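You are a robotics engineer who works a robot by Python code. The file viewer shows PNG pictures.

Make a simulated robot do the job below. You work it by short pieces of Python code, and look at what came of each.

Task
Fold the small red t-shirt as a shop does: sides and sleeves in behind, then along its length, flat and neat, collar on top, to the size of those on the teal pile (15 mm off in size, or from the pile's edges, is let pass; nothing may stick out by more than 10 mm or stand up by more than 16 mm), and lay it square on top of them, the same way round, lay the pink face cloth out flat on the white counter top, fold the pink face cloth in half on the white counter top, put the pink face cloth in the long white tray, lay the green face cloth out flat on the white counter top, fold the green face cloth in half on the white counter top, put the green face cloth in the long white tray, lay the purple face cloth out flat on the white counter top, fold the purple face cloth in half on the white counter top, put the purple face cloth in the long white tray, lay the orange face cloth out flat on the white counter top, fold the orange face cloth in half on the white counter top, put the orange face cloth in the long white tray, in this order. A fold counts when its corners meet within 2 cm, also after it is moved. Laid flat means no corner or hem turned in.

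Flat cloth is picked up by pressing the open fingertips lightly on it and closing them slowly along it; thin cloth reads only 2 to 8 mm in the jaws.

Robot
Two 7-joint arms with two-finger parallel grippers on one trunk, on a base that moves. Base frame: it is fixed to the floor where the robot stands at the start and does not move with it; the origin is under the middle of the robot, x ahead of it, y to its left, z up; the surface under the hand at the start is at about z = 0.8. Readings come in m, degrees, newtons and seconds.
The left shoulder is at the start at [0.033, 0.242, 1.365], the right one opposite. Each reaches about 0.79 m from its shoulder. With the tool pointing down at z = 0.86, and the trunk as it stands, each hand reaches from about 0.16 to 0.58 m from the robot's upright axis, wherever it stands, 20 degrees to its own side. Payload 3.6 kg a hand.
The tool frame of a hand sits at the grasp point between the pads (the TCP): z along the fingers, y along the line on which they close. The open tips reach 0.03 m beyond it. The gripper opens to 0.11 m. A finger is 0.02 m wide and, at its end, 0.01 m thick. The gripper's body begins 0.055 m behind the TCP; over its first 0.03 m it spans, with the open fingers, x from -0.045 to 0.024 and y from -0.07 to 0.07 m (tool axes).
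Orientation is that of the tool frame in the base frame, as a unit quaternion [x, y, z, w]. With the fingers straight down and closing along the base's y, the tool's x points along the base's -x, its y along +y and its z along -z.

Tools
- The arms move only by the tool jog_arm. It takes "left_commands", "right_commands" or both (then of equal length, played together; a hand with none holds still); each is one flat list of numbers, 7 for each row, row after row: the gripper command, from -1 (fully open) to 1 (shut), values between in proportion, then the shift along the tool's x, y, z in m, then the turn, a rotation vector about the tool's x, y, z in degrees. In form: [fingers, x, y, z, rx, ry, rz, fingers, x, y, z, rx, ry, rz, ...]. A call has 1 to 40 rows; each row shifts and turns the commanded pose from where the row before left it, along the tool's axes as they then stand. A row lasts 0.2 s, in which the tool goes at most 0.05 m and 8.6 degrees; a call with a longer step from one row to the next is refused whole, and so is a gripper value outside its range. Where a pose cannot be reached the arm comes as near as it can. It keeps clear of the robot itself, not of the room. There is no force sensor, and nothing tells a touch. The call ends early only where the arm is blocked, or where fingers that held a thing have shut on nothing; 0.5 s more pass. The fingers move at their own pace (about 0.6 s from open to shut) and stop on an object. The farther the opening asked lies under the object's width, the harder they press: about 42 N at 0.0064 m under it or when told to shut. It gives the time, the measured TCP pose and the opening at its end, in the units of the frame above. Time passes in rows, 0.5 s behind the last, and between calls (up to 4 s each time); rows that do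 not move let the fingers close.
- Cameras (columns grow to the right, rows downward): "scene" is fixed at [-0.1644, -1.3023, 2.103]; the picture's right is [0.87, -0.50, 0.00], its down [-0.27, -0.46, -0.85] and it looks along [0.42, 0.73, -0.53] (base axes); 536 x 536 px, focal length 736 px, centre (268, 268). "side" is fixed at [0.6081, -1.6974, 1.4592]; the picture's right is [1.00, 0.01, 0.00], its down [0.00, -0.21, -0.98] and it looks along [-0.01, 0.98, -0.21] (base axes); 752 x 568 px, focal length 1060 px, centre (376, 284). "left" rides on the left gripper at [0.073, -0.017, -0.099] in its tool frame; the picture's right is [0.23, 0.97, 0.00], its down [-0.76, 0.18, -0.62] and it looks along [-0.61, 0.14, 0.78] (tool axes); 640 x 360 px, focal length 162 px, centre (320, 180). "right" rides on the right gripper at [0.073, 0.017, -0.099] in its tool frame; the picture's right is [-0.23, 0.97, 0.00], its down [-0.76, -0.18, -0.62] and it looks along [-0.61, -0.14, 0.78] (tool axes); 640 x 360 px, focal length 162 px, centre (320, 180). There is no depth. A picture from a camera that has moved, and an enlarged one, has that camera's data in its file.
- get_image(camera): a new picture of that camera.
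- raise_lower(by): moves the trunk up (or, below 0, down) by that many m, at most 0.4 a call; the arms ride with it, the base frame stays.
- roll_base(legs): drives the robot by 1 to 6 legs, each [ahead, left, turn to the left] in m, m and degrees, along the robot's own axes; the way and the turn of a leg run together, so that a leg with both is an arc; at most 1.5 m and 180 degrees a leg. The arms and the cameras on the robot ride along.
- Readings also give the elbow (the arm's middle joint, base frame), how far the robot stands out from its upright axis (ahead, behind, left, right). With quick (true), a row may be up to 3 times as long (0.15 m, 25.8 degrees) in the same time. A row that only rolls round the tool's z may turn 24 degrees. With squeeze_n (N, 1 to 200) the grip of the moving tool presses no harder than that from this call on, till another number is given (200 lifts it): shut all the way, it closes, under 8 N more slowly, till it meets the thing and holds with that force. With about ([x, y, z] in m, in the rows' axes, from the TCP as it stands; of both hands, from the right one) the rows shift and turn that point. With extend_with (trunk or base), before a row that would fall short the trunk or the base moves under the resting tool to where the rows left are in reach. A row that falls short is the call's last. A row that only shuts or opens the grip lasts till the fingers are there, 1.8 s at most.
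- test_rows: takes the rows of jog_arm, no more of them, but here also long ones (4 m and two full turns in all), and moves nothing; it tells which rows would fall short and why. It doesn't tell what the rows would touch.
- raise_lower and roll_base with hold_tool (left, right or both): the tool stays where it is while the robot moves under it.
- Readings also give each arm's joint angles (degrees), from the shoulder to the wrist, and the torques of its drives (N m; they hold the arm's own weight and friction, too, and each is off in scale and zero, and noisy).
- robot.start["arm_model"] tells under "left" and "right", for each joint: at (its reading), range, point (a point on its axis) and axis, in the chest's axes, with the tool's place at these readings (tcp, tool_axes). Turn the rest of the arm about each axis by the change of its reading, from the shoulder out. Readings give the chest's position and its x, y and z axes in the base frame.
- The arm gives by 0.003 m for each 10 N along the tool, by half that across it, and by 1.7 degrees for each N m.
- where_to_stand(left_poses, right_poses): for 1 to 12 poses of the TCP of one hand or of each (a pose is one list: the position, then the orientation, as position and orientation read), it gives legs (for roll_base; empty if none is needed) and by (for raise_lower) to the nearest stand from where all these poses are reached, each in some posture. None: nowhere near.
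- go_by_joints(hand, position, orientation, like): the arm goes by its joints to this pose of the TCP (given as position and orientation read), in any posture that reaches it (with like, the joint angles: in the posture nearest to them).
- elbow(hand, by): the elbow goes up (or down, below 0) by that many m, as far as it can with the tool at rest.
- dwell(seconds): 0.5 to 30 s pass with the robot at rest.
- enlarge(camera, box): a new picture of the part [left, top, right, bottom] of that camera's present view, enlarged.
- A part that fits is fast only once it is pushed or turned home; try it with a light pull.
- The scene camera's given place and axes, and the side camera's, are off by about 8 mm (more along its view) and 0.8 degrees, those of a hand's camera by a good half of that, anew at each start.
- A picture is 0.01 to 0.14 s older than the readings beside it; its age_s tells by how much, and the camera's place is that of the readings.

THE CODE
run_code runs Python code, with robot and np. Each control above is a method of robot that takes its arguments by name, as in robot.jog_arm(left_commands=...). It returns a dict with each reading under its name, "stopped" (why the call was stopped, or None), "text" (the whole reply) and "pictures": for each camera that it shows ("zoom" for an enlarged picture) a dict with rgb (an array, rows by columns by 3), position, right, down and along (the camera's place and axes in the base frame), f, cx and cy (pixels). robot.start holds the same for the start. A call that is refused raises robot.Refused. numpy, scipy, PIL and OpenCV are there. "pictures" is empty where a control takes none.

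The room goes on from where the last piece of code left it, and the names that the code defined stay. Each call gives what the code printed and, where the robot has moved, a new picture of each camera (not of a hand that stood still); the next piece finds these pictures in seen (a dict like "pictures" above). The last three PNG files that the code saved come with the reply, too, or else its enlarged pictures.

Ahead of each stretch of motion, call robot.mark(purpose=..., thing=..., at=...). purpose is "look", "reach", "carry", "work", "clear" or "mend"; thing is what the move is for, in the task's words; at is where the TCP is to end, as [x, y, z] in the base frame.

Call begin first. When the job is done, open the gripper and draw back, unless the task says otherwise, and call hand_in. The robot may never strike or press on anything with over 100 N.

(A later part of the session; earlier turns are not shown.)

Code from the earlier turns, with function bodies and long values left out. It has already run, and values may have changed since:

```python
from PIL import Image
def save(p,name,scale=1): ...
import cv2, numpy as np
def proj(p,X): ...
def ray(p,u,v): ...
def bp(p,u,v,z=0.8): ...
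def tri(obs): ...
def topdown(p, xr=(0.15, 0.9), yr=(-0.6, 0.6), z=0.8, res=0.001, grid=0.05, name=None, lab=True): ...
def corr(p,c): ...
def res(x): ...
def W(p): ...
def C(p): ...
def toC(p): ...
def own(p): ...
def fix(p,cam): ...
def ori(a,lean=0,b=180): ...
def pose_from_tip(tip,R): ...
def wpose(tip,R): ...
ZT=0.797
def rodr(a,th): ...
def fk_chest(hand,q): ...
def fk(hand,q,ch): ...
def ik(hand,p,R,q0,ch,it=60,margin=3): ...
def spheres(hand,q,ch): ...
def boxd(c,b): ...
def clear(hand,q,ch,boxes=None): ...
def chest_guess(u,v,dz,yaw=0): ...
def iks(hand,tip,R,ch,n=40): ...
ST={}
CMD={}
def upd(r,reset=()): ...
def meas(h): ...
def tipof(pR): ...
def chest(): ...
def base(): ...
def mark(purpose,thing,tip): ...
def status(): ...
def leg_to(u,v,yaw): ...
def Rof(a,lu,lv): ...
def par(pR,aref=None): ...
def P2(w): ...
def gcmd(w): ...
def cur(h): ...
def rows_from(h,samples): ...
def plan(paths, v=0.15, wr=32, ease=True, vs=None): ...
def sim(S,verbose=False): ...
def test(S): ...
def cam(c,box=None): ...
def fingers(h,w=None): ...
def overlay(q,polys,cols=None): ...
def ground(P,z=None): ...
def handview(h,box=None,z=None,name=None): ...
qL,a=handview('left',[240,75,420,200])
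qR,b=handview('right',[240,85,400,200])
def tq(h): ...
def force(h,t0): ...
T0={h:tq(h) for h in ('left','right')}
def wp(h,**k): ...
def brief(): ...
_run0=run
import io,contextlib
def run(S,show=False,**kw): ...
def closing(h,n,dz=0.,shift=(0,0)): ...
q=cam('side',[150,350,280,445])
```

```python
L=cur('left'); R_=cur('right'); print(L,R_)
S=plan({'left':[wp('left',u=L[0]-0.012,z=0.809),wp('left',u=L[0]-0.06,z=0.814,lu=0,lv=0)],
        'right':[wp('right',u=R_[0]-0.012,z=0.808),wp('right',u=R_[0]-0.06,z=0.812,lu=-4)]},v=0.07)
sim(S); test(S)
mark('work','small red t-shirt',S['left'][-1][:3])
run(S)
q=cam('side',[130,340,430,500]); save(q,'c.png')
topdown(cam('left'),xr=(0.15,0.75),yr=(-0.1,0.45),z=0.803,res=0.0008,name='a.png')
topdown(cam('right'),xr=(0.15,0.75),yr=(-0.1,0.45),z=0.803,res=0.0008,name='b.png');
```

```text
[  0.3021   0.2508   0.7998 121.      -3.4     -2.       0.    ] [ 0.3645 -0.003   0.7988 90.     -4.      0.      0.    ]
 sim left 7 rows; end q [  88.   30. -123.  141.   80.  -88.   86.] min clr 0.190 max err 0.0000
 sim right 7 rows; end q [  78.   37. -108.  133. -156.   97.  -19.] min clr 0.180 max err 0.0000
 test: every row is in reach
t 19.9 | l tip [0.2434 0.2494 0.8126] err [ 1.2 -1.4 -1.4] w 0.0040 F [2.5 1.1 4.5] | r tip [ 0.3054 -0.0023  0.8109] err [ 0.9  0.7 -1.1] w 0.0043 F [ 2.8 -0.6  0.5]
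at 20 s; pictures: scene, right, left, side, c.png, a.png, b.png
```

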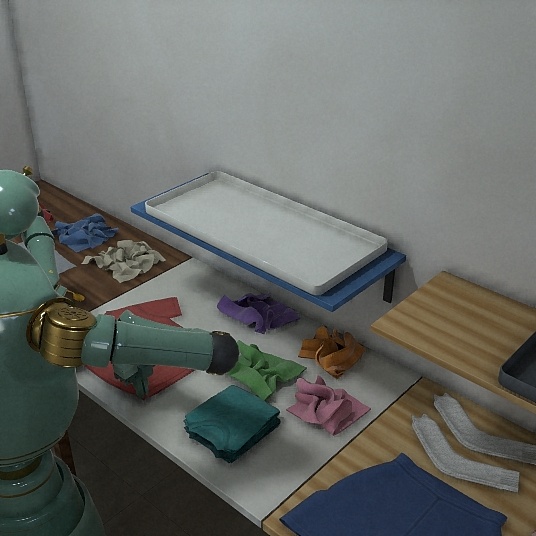

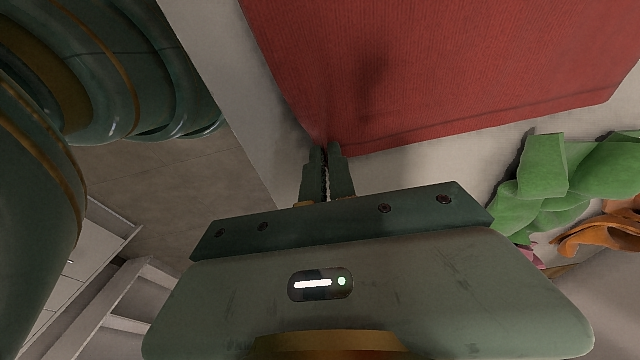

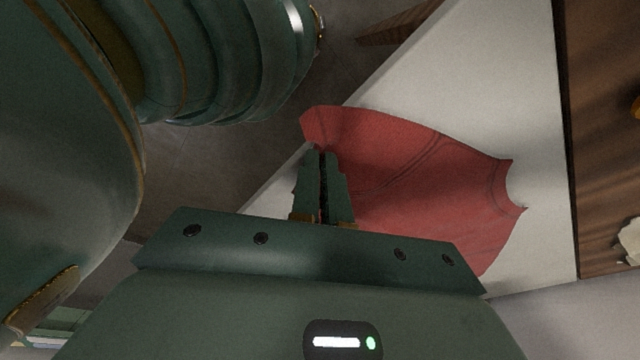

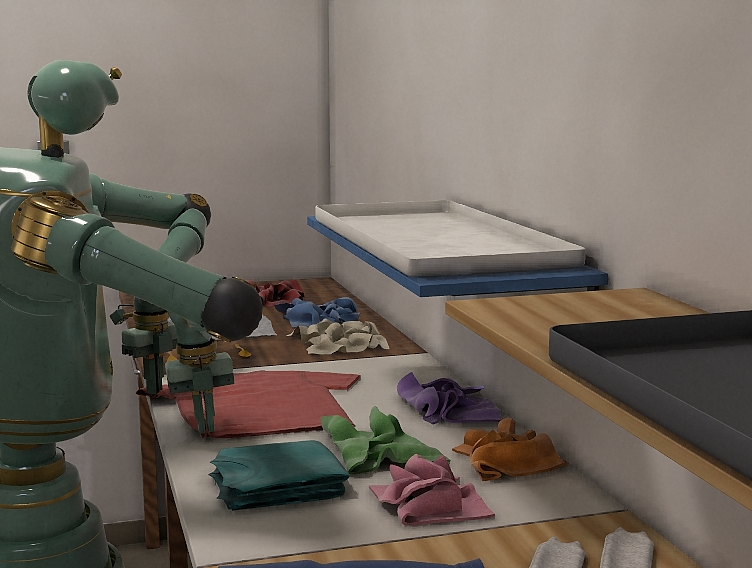

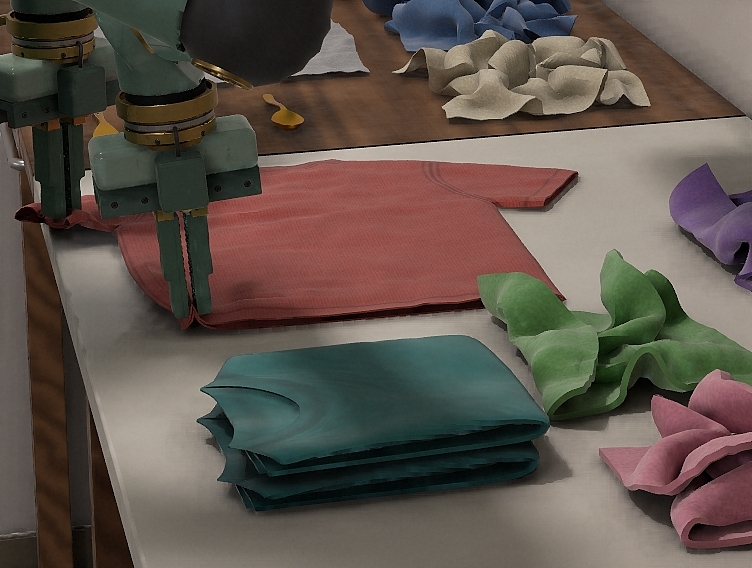

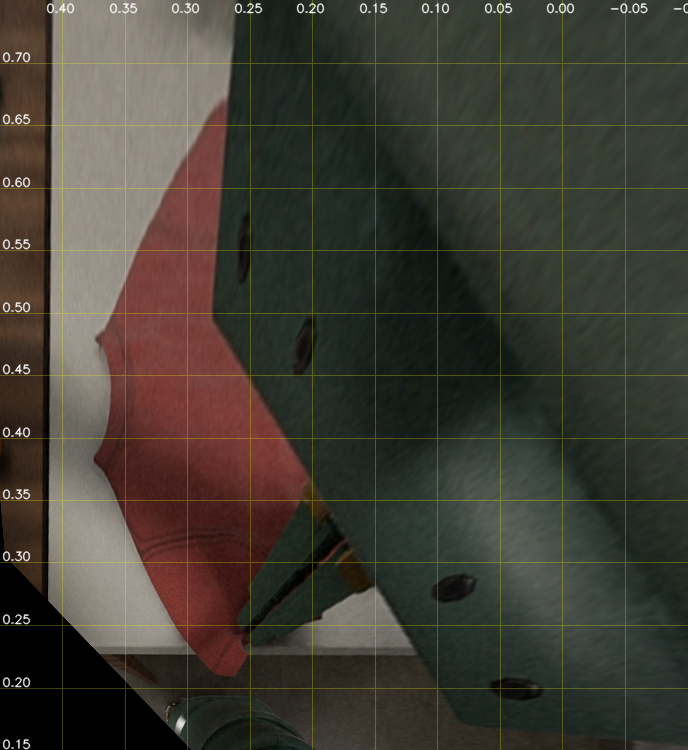

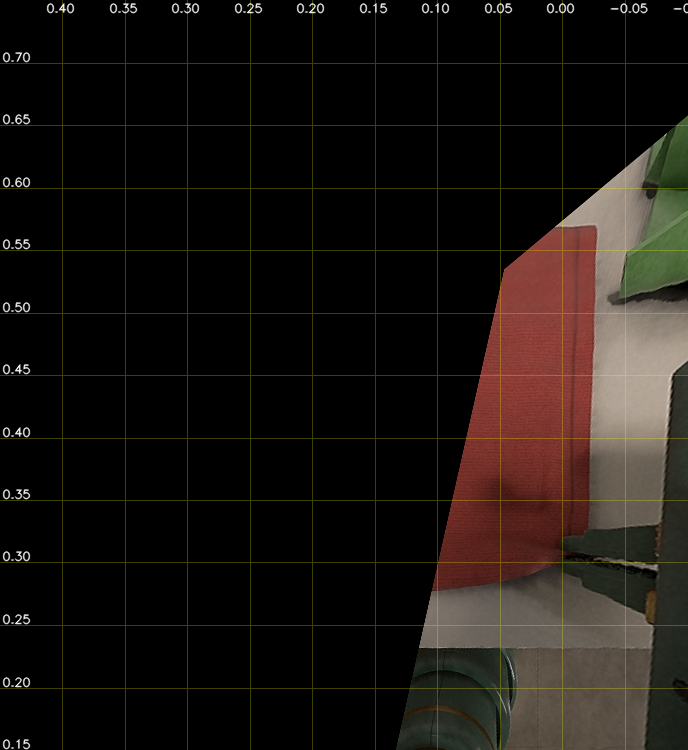

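```python
def arc(h,end,H,n=4,pw=1.0):
    w0=cur(h); w1=np.array(end,float); out=[]
    for t in np.linspace(0,np.pi,n+1)[1:]:
        f=(1-np.cos(t))/2; g=t/np.pi; w=w0.copy()
        w[:3]=w0[:3]+(w1[:3]-w0[:3])*f; w[2]+=H*np.sin(t); w[3:]=w0[3:]+(w1[3:]-w0[3:])*g**pw; out.append(w)
    return out
S=plan({'left':arc('left',[0.428,0.252,0.818,59,24,-14,0],0.072),'right':arc('right',[0.357,-0.005,0.818,90,32,0,0],0.019)},v=0.09,wr=25)
sim(S); test(S)
mark('work','small red t-shirt',S['left'][-1][:3])
run(S); status()
save(cam('side',[150,350,350,460]),'c.png'); save(cam('left',[160,20,480,200]),'a.png'); save(cam('right',[160,20,480,200]),'b.png')
```

```text
sim left 16 rows; end q [  87.   17. -108.   78.  135. -110.  -23.] min clr 0.043 max err 0.0000
 sim right 16 rows; end q [  81.   29. -101.   92. -110.  104.  -62.] min clr 0.088 max err 0.0000
 test: every row is in reach
t 23.7 | l tip [0.4293 0.2507 0.8157] err [ 1.3 -1.3 -2.3] w 0.0036 F [-7.6  1.5 -3.5] | r tip [ 0.3575 -0.0044  0.817 ] err [ 0.5  0.6 -1. ] w 0.0040 F [-2.3  2.3 -6.4]
t 23.7 base [ 0.004  0.129 -0.7  ] chest [0.055  0.1274 1.1956] stopped None
left tip [0.4293 0.2507 0.8157] err [ 1.3 -1.3 -2.3] w 0.0036 q [87.0, 16.3, -108.0, 77.3, 134.6, -110.5, -23.4] tq [16.46, 1.2, 4.93, 0.5, 0.09, -0.13, -0.08] clr 0.058
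right tip [ 0.3575 -0.0044  0.817 ] err [ 0.5  0.6 -1. ] w 0.004 q [80.5, 28.8, -100.7, 92.4, -110.5, 104.1, -61.4] tq [14.36, 0.8, 7.29, 0.34, 0.32, 0.35, 0.2] clr 0.089
at 24 s; pictures: scene, right, left, side, c.png, a.png, b.png
```

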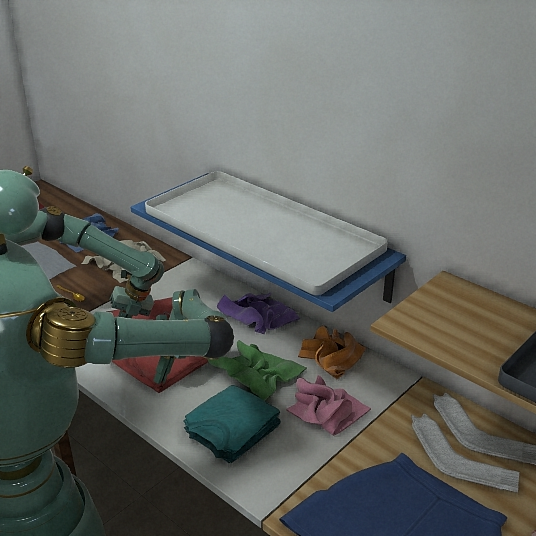

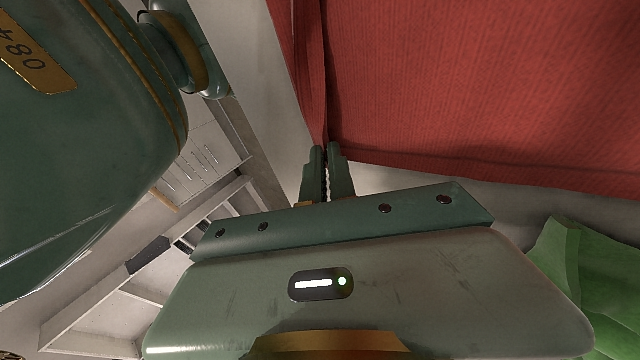

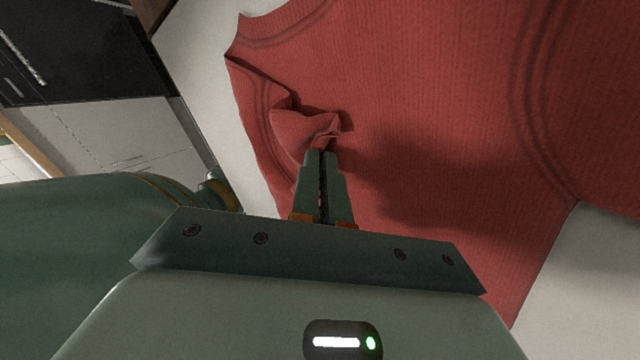

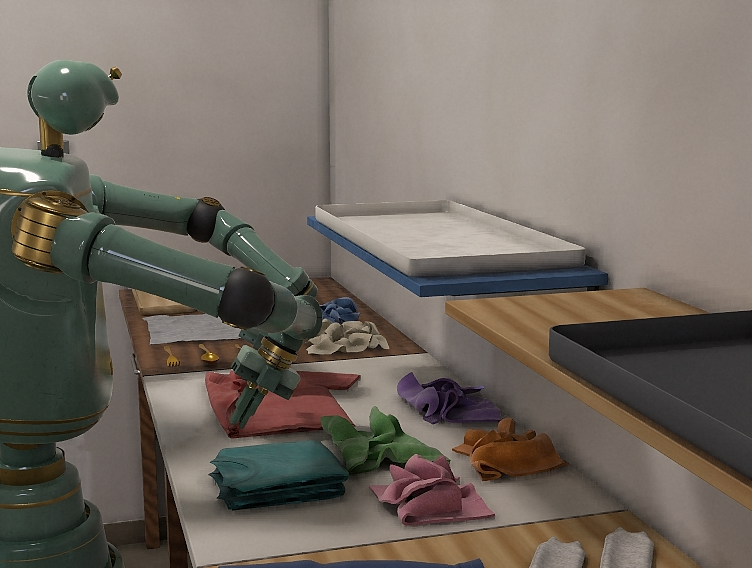

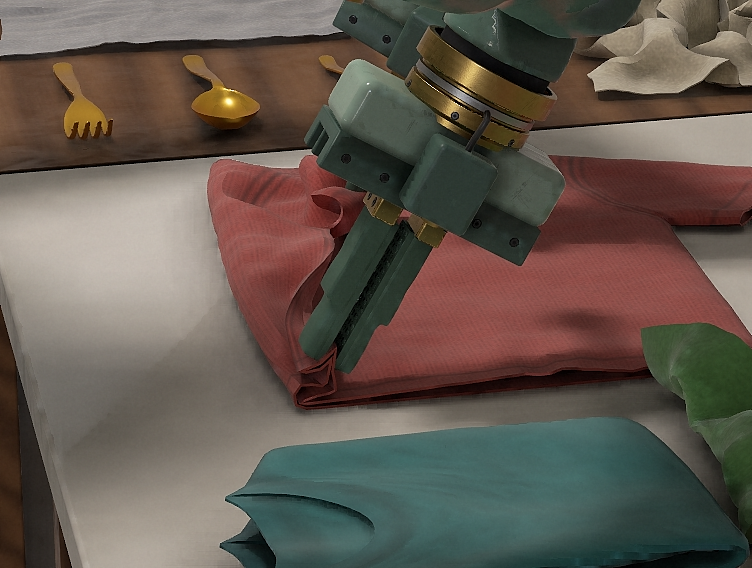

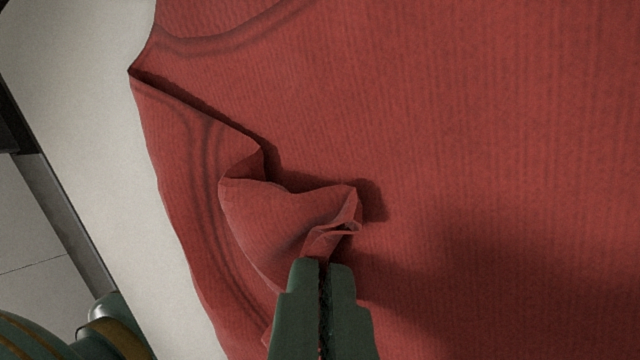

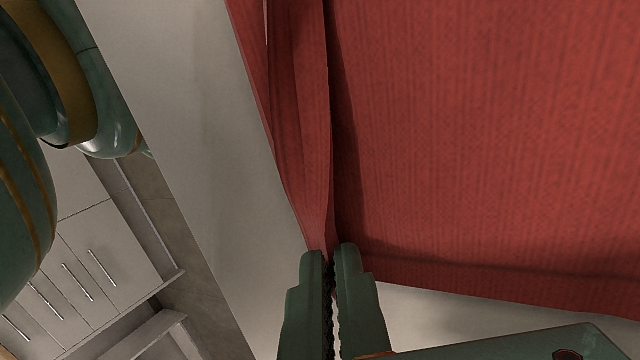

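```python
topdown(cam('left'),xr=(0.28,0.70),yr=(-0.05,0.42),z=0.806,res=0.0006,grid=0.02,name='a.png')
topdown(cam('right'),xr=(0.28,0.70),yr=(-0.05,0.42),z=0.806,res=0.0006,grid=0.02,name='b.png')
save(cam('scene',[95,290,215,400]),'c.png')
```

```text
at 24 s; pictures: a.png, b.png, c.png
```

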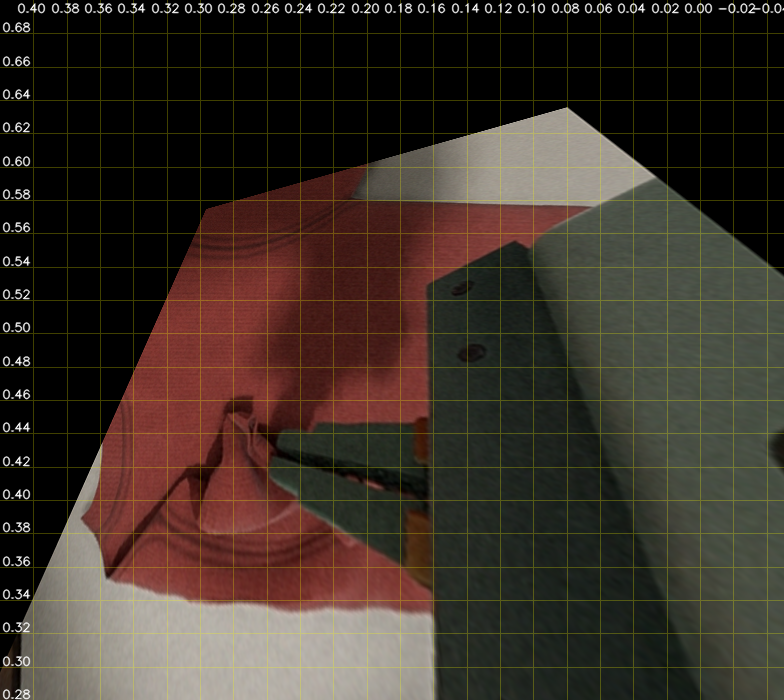

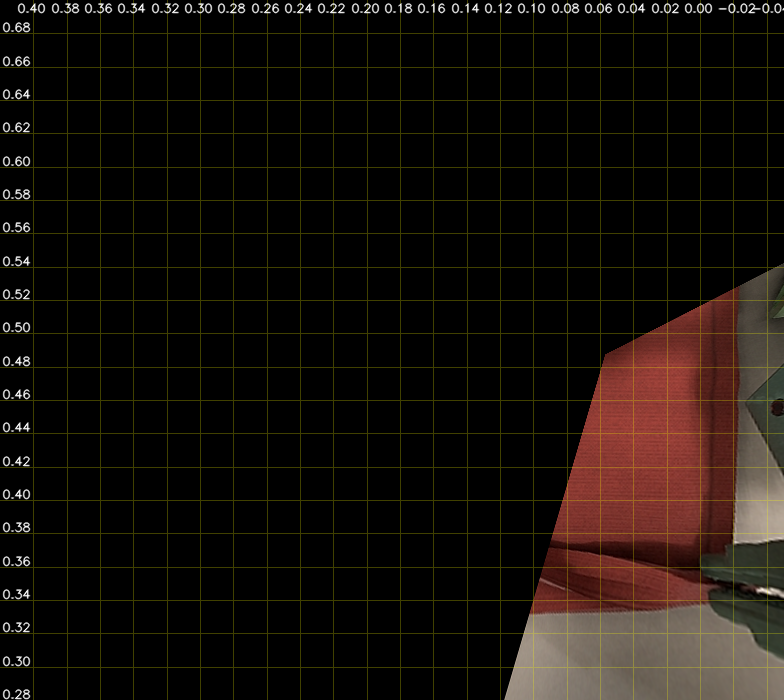

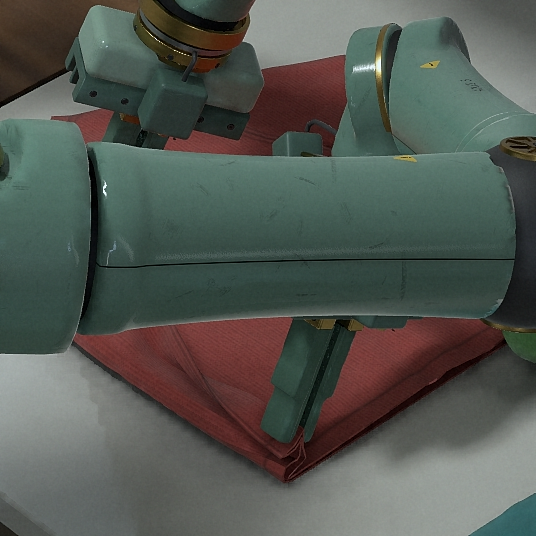

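```python
S=plan({'left':[wp('left',d=[0.025,-0.001,0.002])],'right':[wp('right',d=[0.004,0,0])]},v=0.04)
sim(S); mark('work','small red t-shirt',S['left'][-1][:3]); run(S)
topdown(cam('left',[100,0,540,250]),xr=(0.28,0.70),yr=(-0.05,0.42),z=0.806,res=0.0006,grid=0.02,name='a.png')
save(cam('side',[180,350,320,450]),'c.png'); save(cam('left',[160,20,480,200]),'b.png')
```

```text
sim left 5 rows; end q [  87.   14. -107.   70.  136. -113.  -27.] min clr 0.046 max err 0.0000
 sim right 5 rows; end q [  81.   28. -101.   91. -110.  105.  -62.] min clr 0.086 max err 0.0000
t 25.1 | l tip [0.4543 0.2497 0.818 ] err [ 1.3 -1.3 -2. ] w 0.0036 F [-7.9  0.7 -5.4] | r tip [ 0.3624 -0.0046  0.8171] err [ 1.4  0.4 -0.9] w 0.0040 F [-1.1  1.3 -5.1]
at 25 s; pictures: scene, right, left, side, a.png, c.png, b.png
```

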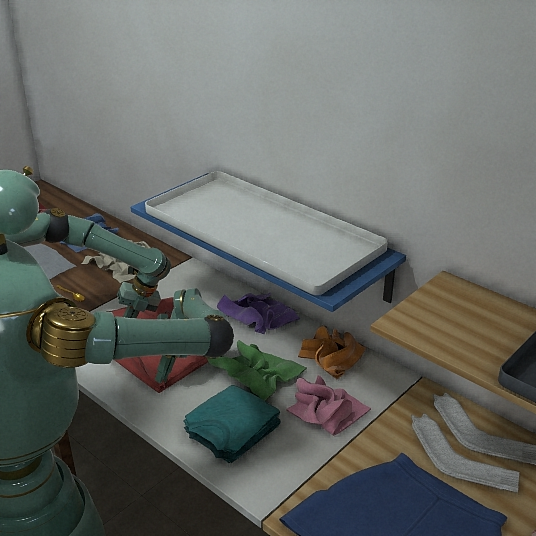

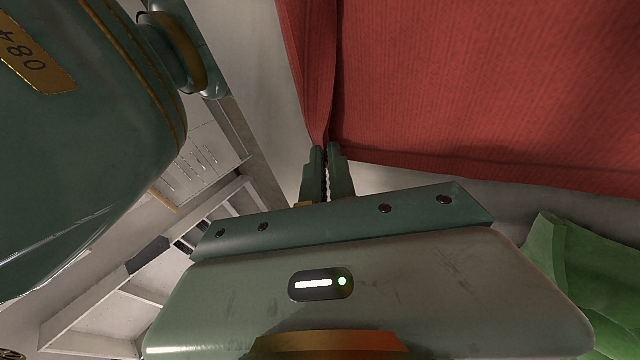

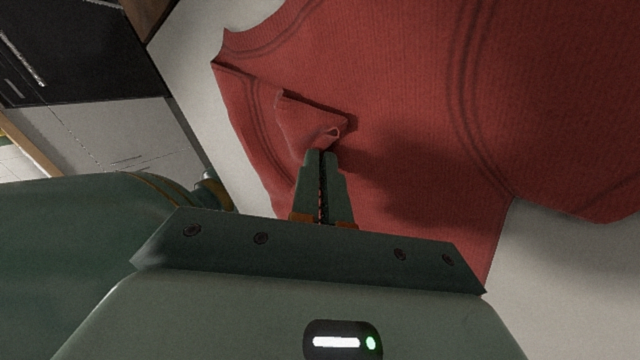

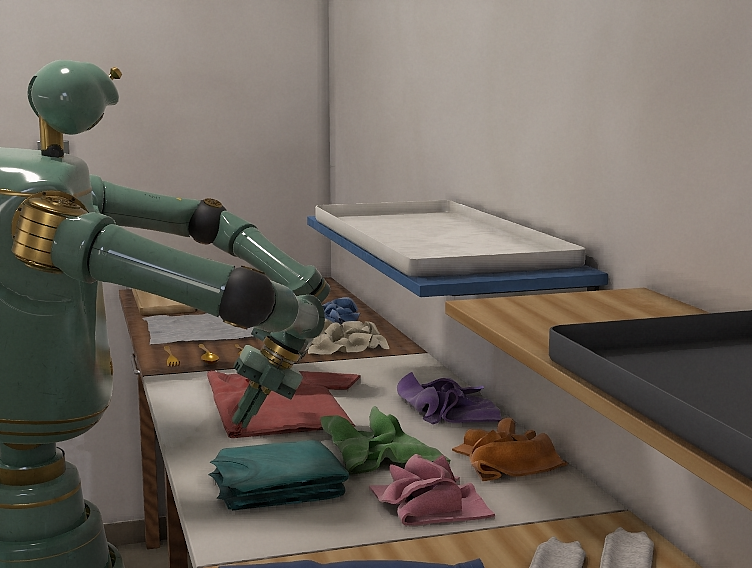

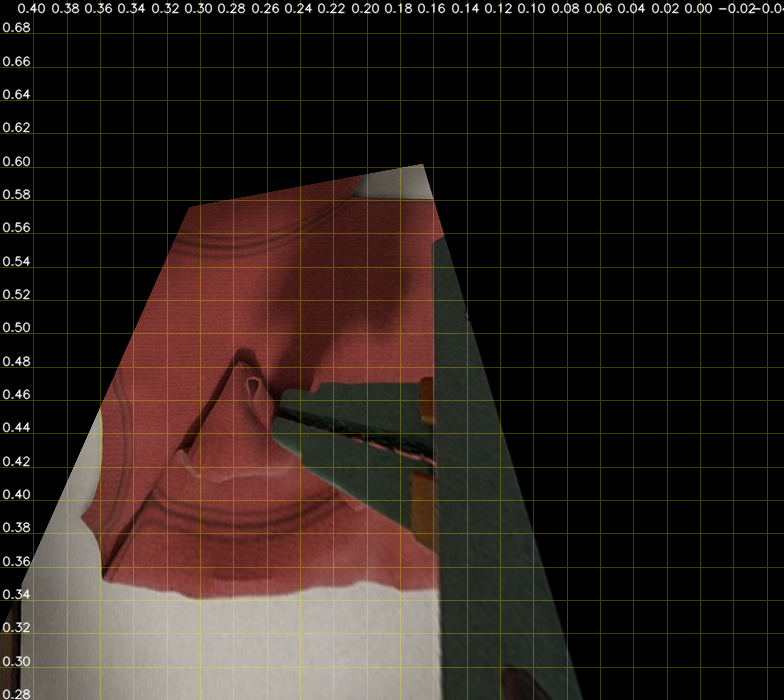

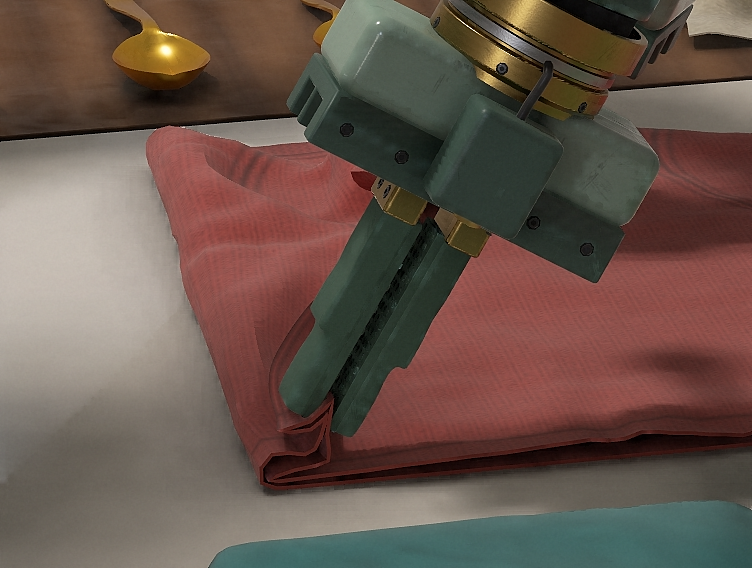

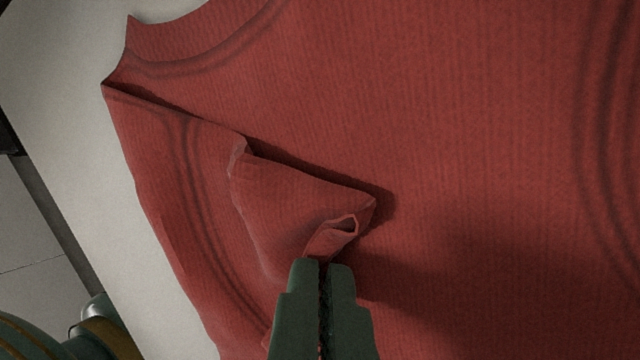

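```python
L=cur('left'); R_=cur('right')
m=np.array([0.857,-0.514])
l1=wp('left',d=[0.010,-0.011,0]); r1=wp('right',d=[0.001,0,0])
run(plan({'left':[l1],'right':[r1]},v=0.04))
def opening(h,w1,shift,dz,lu,lv,n=4):
    w0=cur(h); out=[]
    for f in np.linspace(0,1,n+1)[1:]:
        s=w0.copy(); s[6]=max(0.013,0.004+(w1-0.004)*f); s[:2]+=np.array(shift)*f; s[2]+=dz*f; s[4]+=(lu-w0[4])*f; s[5]+=(lv-w0[5])*f; out.append(s)
    return np.array(out)
mark('clear','small red t-shirt',cur('left')[:3]+[0.016,-0.009,0])
run({'left':opening('left',0.04,m*0.018,0.001,7,-4),'right':opening('right',0.04,(0.018,0),0.001,8,0)})
save(cam('side',[180,350,320,450]),'c.png'); save(cam('left',[160,20,480,200]),'a.png'); save(cam('right',[160,20,480,200]),'b.png')
```

```text
t 26.9 | l tip [0.4645 0.2403 0.8182] err [ 1.5  0.3 -1.8] w 0.0036 F [-7.8  0.5 -6.3] | r tip [ 0.3634 -0.0048  0.8172] err [ 1.4  0.2 -0.8] w 0.0040 F [-1.8  0.7 -4.5]
t 28.3 | l tip [0.48   0.2304 0.8201] err [ 1.6 -0.3 -0.9] w 0.0396 F [-4.9  0.4 -4.4] | r tip [ 0.3818 -0.0044  0.8184] err [ 1.8  0.6 -0.6] w 0.0400 F [ 0.3  1.2 -2.9]
at 28 s; pictures: scene, right, left, side, c.png, a.png, b.png
```

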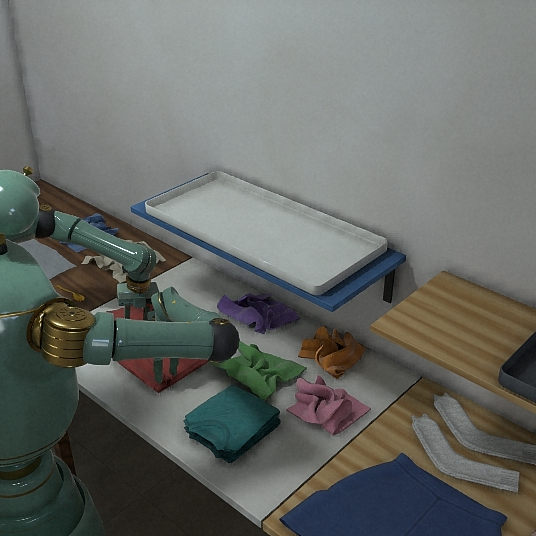

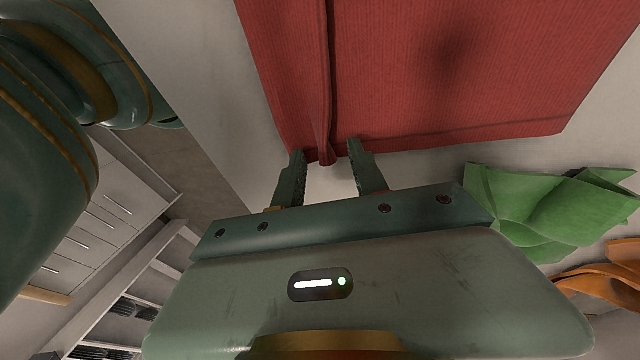

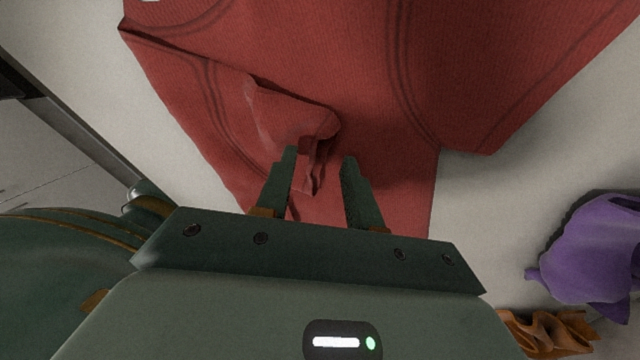

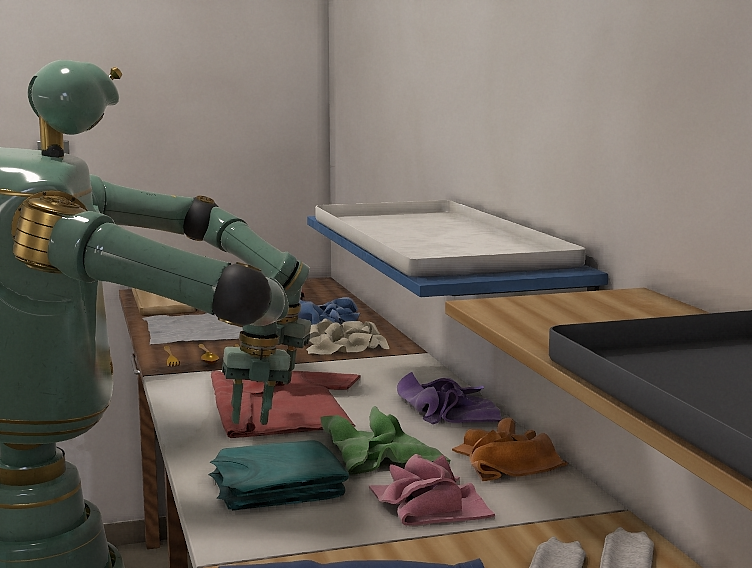

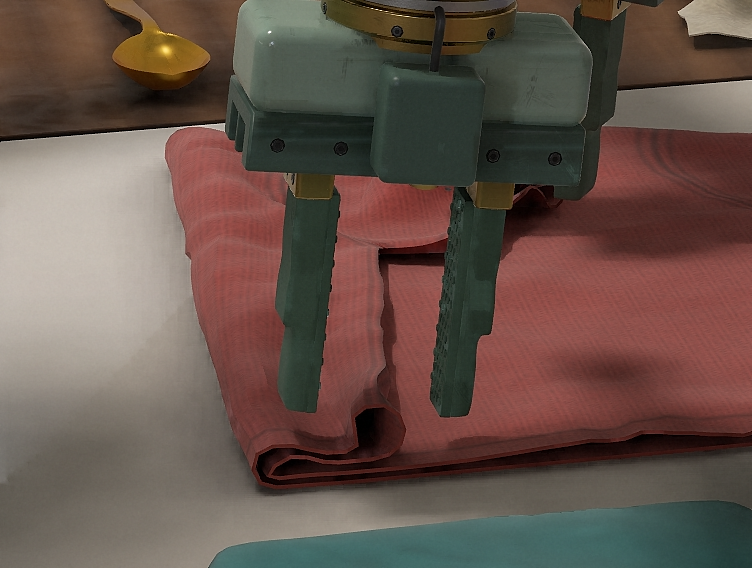

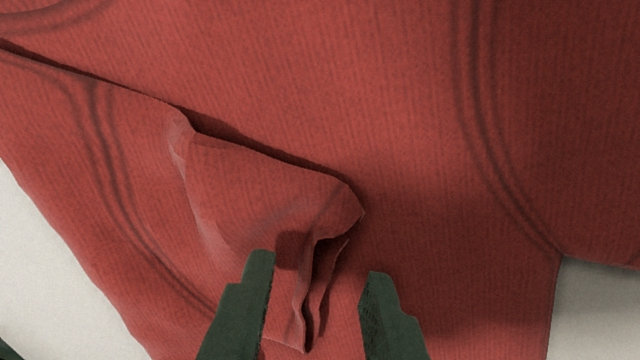

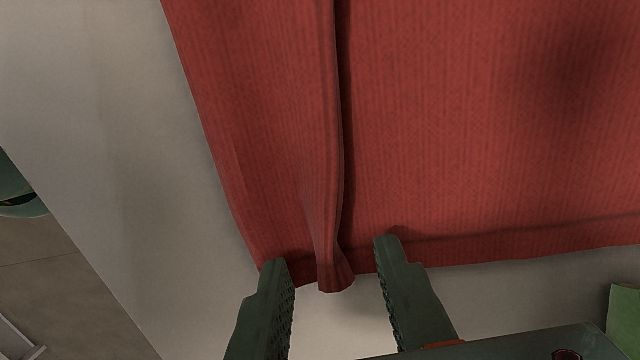

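```python
q=cam('left',[300,40,620,220]); topdown(q,xr=(0.44,0.76),yr=(0.0,0.40),z=0.804,res=0.0005,grid=0.02,name='a.png')
q=cam('right',[300,20,620,200]); topdown(q,xr=(0.32,0.64),yr=(-0.12,0.2),z=0.804,res=0.0005,grid=0.02,name='b.png')
L=cur('left'); R_=cur('right'); print(L,R_)
pl={'left':[[L[0]+0.002,L[1]-0.001,0.8145,59,0,0,0.04],[L[0]+0.04,L[1]-0.022,0.8135,59,0,0,0.04],[0.58,0.22,0.828,58,0,0,0.036],[0.63,0.238,0.818,57,2,-1,0.034]],
    'right':[[R_[0]+0.004,-0.009,0.8135,90,0,0,0.04],[R_[0]+0.05,-0.009,0.812,90,0,0,0.04],[0.50,-0.012,0.83,89,0,0,0.036],[0.55,-0.014,0.818,88,2,0,0.032]]}
S=plan(pl,vs=[0.04,0.05,0.12,0.1]); sim(S,True); test(S);
```

```text
[ 0.4784  0.2307  0.821  59.      7.     -4.      0.04  ] [ 0.38  -0.005  0.819 90.     8.    -0.     0.04 ]
left [ 0.4784  0.2308  0.8179 59.      3.5036 -2.0021  0.04  ] [  85.   25. -101.   90.  108.  -92.  -25.] 0.052 0.0
left [ 0.4799  0.23    0.8146 59.      0.0862 -0.0492  0.04  ] [  84.   27. -100.   93.  102.  -89.  -25.] 0.062 0.0
left [ 0.4841  0.227   0.8142 59.      0.      0.      0.04  ] [  84.   26. -100.   92.  102.  -89.  -25.] 0.06 0.0
left [ 0.4899  0.2217  0.8139 59.      0.      0.      0.04  ] [  84.   25. -100.   90.  103.  -89.  -26.] 0.056 0.0
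left [ 0.4975  0.2158  0.8137 59.      0.      0.      0.04  ] [ 84.  23. -99.  87. 103. -89. -27.] 0.051 0.0
left [ 0.5067  0.211   0.8135 59.      0.      0.      0.04  ] [ 84.  22. -99.  84. 104. -89. -28.] 0.045 0.0
left [ 0.5175  0.2088  0.8135 59.      0.      0.      0.04  ] [ 84.  20. -98.  81. 105. -89. -31.] 0.039 0.0
left [ 0.5332  0.2102  0.8164 58.8559  0.      0.      0.0393] [ 84.  19. -98.  77. 106. -90. -34.] 0.029 0.0
left [ 0.5543  0.2141  0.8228 58.4917  0.      0.      0.0378] [ 84.  17. -96.  71. 108. -91. -38.] 0.016 0.0
left [ 0.5748  0.2187  0.8276 58.0969  0.      0.      0.0363] [ 84.  15. -95.  64. 109. -91. -43.] 0.009 0.0
left [ 0.5917  0.2234  0.8273 57.7821  0.1598 -0.0799  0.0355] [ 84.  13. -94.  58. 110. -92. -48.] 0.007 0.0
left [ 0.6085  0.2292  0.8244 57.4492  0.7723 -0.3861  0.0348] [ 84.  10. -93.  48. 111. -93. -54.] 0.005 0.0
left [ 0.6225  0.2347  0.8208 57.1627  1.5076 -0.7538  0.0342] [ 83.   5. -92.  37. 111. -93. -61.] 0.005 0.0
left [ 0.63   0.238  0.818 57.     2.    -1.     0.034] [ 83.   1. -91.  28. 112. -94. -66.] 0.007 0.0
 sim left 14 rows; end q [ 83.   1. -91.  28. 112. -94. -66.] min clr 0.005 max err 0.0000
right [ 0.3806 -0.007   0.8164 90.      4.0041  0.      0.04  ] [  82.   36. -102.  114. -134.   92.  -37.] 0.133 0.0
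right [ 0.3833 -0.009   0.8136 90.      0.0985  0.      0.04  ] [  82.   37. -103.  116. -139.   91.  -34.] 0.145 0.0
right [ 0.3888 -0.009   0.813  90.      0.      0.      0.04  ] [  82.   36. -103.  115. -139.   91.  -34.] 0.141 0.0
right [ 0.3962 -0.009   0.8126 90.      0.      0.      0.04  ] [  82.   36. -102.  114. -138.   90.  -36.] 0.134 0.0
right [ 0.4053 -0.009   0.8123 90.      0.      0.      0.04  ] [  82.   35. -102.  112. -137.   90.  -37.] 0.126 0.0
right [ 0.4162 -0.009   0.8121 90.      0.      0.      0.04  ] [  83.   35. -102.  109. -136.   90.  -39.] 0.117 0.0
right [ 0.4289 -0.009   0.812  90.      0.      0.      0.04  ] [  83.   34. -101.  106. -135.   89.  -41.] 0.106 0.0
right [ 0.4472 -0.0095  0.8156 89.8559  0.      0.      0.0394] [  84.   33. -101.  103. -133.   89.  -44.] 0.088 0.0
right [ 0.4714 -0.0106  0.8236 89.4917  0.      0.      0.038 ] [  85.   31. -100.   98. -130.   90.  -48.] 0.064 0.0
right [ 0.4944 -0.0117  0.8296 89.0969  0.      0.      0.0364] [  86.   30.  -99.   92. -128.   90.  -52.] 0.042 0.0
right [ 0.5122 -0.0125  0.8291 88.7821  0.1598  0.      0.0351] [  86.   28.  -99.   87. -126.   90.  -55.] 0.029 0.0
right [ 0.5292 -0.0132  0.8257 88.4492  0.7723  0.      0.0338] [  86.   26.  -99.   81. -125.   89.  -58.] 0.021 0.0
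right [ 0.5429 -0.0137  0.8214 88.1627  1.5076  0.      0.0327] [  85.   23.  -99.   75. -123.   89.  -62.] 0.019 0.0
right [ 0.55  -0.014  0.818 88.     2.     0.     0.032] [  85.   22.  -98.   72. -122.   89.  -64.] 0.02 0.0
 sim right 14 rows; end q [  85.   22.  -98.   72. -122.   89.  -64.] min clr 0.019 max err 0.0000
 test: every row is in reach
at 28 s; pictures: scene, side, a.png, b.png
```

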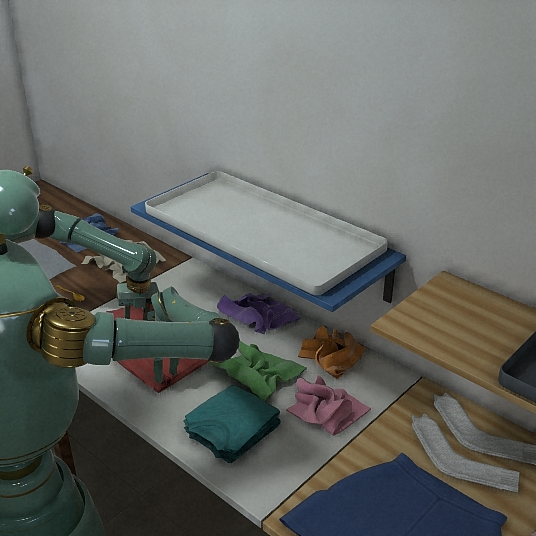

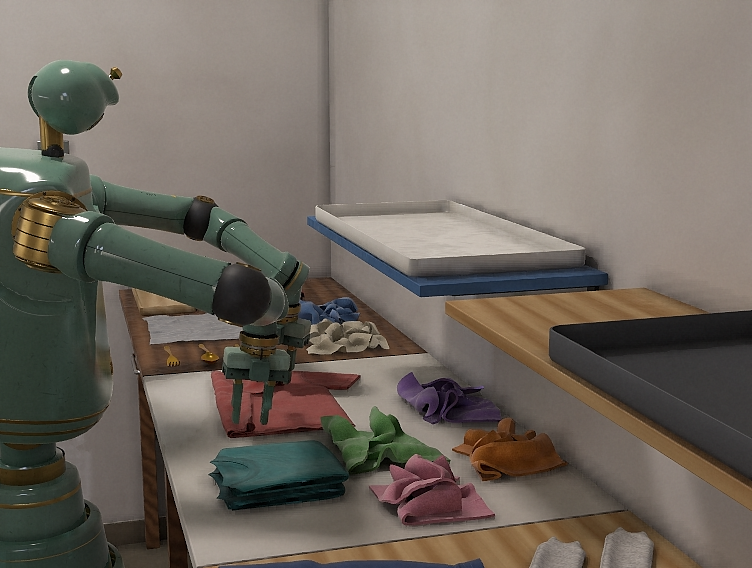

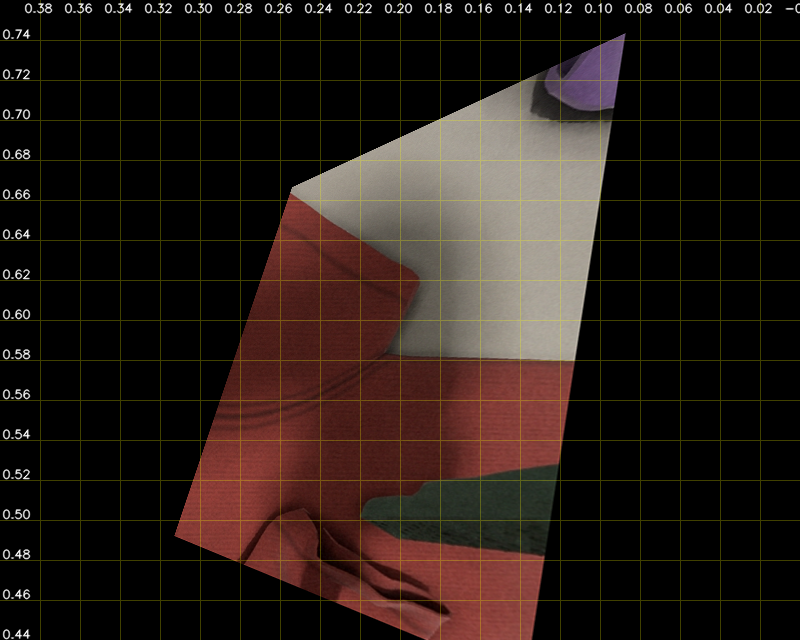

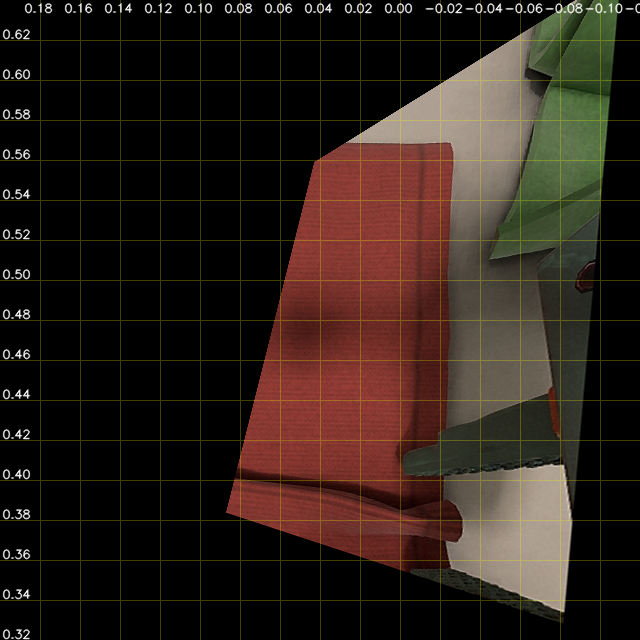

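```python
mark('reach','small red t-shirt',[0.63,0.238,0.80])
r=robot.elbow(hand='left',by=-0.075); upd(r); r=robot.elbow(hand='right',by=-0.04); upd(r); status()
print(ST['left_elbow'],ST['right_elbow'])
pl={'left':[[L[0]+0.002,L[1]-0.001,0.8145,59,0,0,0.04],[L[0]+0.04,L[1]-0.022,0.8135,59,0,0,0.04],[0.58,0.22,0.823,58,0,0,0.036],[0.632,0.2385,0.816,57,2,-1,0.032]],
    'right':[[R_[0]+0.004,-0.009,0.8135,90,0,0,0.04],[R_[0]+0.05,-0.009,0.812,90,0,0,0.04],[0.50,-0.008,0.822,89,0,0,0.036],[0.552,-0.010,0.816,88,2,0,0.030]]}
S=plan(pl,vs=[0.04,0.05,0.12,0.1]); sim(S); test(S);
```

```text
t 30.4 base [ 0.004  0.129 -0.7  ] chest [0.0547 0.1272 1.1965] stopped None
left tip [0.4799 0.2306 0.8196] err [ 1.5 -0.2 -1.4] w 0.0396 q [68.3, 21.6, -75.6, 85.2, 107.3, -119.6, -19.3] tq [15.37, 0.44, 5.08, 2.84, -0.19, 0.09, -0.08] clr 0.042
right tip [ 0.3812 -0.0045  0.818 ] err [ 1.2  0.5 -1. ] w 0.04 q [70.6, 35.2, -87.0, 110.1, -141.2, 106.4, -49.7] tq [12.76, 0.33, 6.89, 1.36, 0.09, 0.02, 0.13] clr 0.118
[0.193, 0.535, 1.051] [0.378, -0.17, 1.0699]
 sim left 14 rows; end q [  78.   -2.  -65.   23.   90. -100.  -68.] min clr 0.014 max err 0.0000
 sim right 14 rows; end q [  77.   21.  -85.   70. -137.   99.  -70.] min clr 0.022 max err 0.0000
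 test: every row is in reach
at 30 s; pictures: scene, side
```

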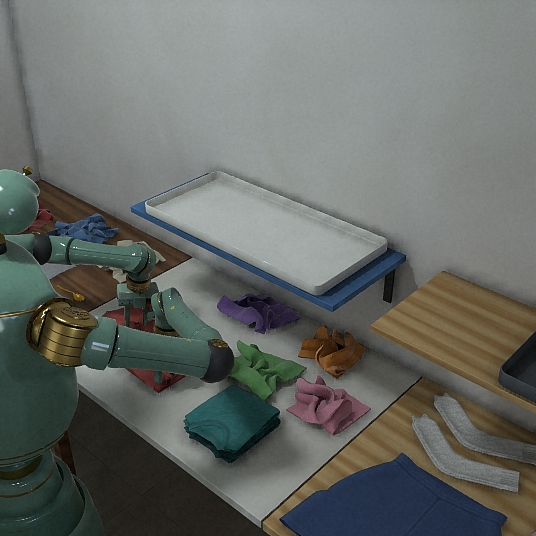

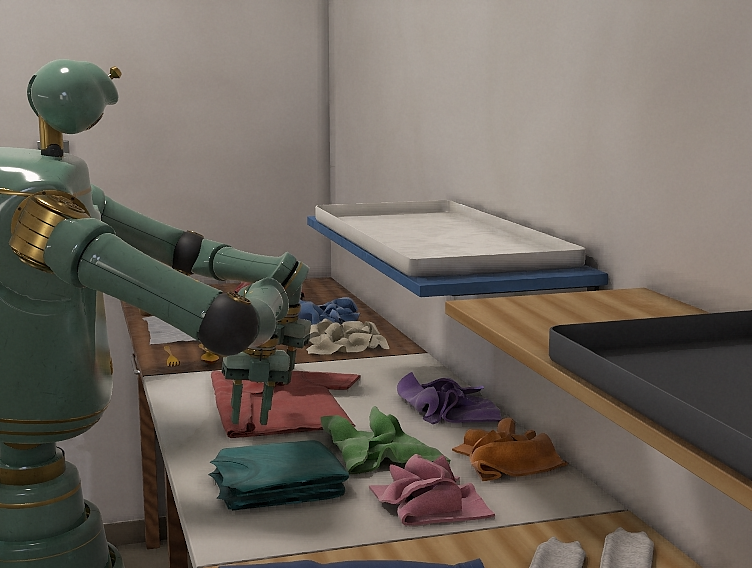

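```python
q=cam('side',[150,190,390,370]); im=np.ascontiguousarray(q['rgb'].copy())
for h in ('left','right'):
    for c,r_ in spheres(h,ST[h+'_joint angles'],chest())[7:]:
        uv=proj(q,c); cv2.circle(im,tuple(int(x) for x in uv),int(r_*q['f']/((c-q['position'])@q['along'])),(255,255,0) if h=='left' else (0,255,255),1)
Image.fromarray(im).save('a.png'); save(q,'b.png')
```

```text
at 30 s; pictures: a.png, b.png
```

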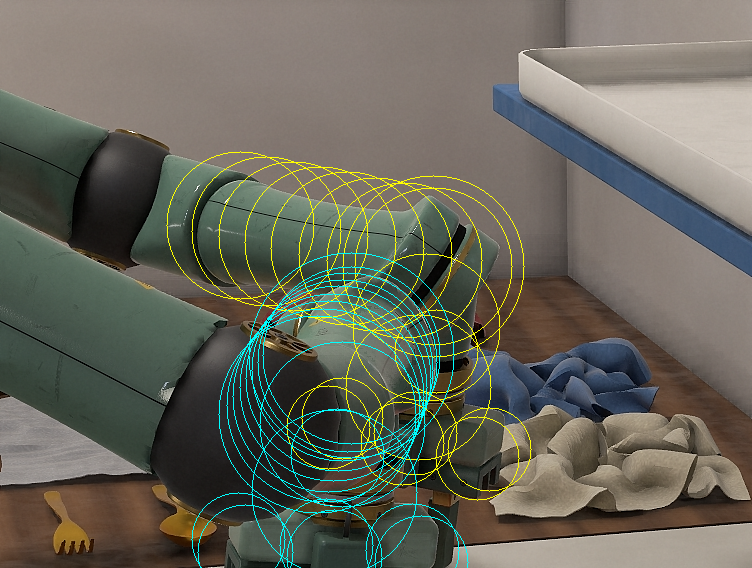

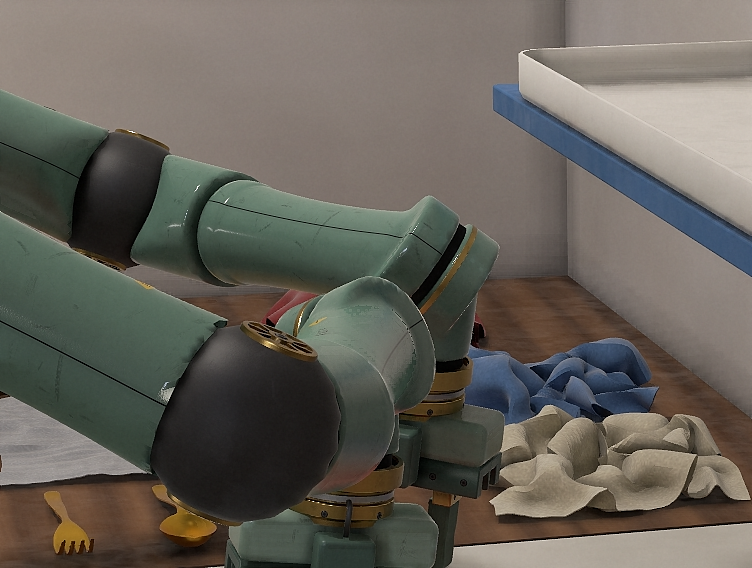

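```python
pl['left'][-1]=[0.632,0.2385,0.816,57,0,0,0.032]; pl['right'][-1]=[0.552,-0.010,0.816,88,1,0,0.030]
S=plan(pl,vs=[0.04,0.05,0.12,0.1]); sim(S)
mark('reach','small red t-shirt',[0.632,0.2385,0.80]); run(S); status()
handview('left',[200,60,440,195],z=0.803,name='a.png'); handview('right',[200,60,440,195],z=0.803,name='b.png')
save(cam('side',[190,340,400,460]),'c.png')
```

```text
sim left 14 rows; end q [  75.    3.  -65.   34.   89. -100.  -64.] min clr 0.014 max err 0.0000
 sim right 14 rows; end q [  77.   22.  -85.   72. -137.   99.  -69.] min clr 0.022 max err 0.0000
t 33.6 | l tip [0.6335 0.2388 0.8144] err [ 1.5  0.3 -1.6] w 0.0338 F [-2.3  0.5 -9.7] | r tip [ 0.5536 -0.0089  0.8153] err [ 1.6  1.1 -0.7] w 0.0299 F [-1.   1.5 -7.8]
t 33.6 base [ 0.004  0.129 -0.7  ] chest [0.0554 0.1273 1.1951] stopped None
left tip [0.6335 0.2388 0.8144] err [ 1.5  0.3 -1.6] w 0.0338 q [75.5, 2.8, -65.6, 33.9, 89.5, -100.2, -63.0] tq [19.15, 0.2, 2.52, 3.56, -0.25, 0.15, -0.08] clr 0.021
right tip [ 0.5536 -0.0089  0.8153] err [ 1.6  1.1 -0.7] w 0.0299 q [77.0, 21.7, -84.5, 71.6, -137.2, 98.7, -69.2] tq [16.13, 0.49, 6.98, 0.63, 0.01, 0.0, 0.16] clr 0.022
at 34 s; pictures: scene, right, left, side, a.png, b.png, c.png
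```

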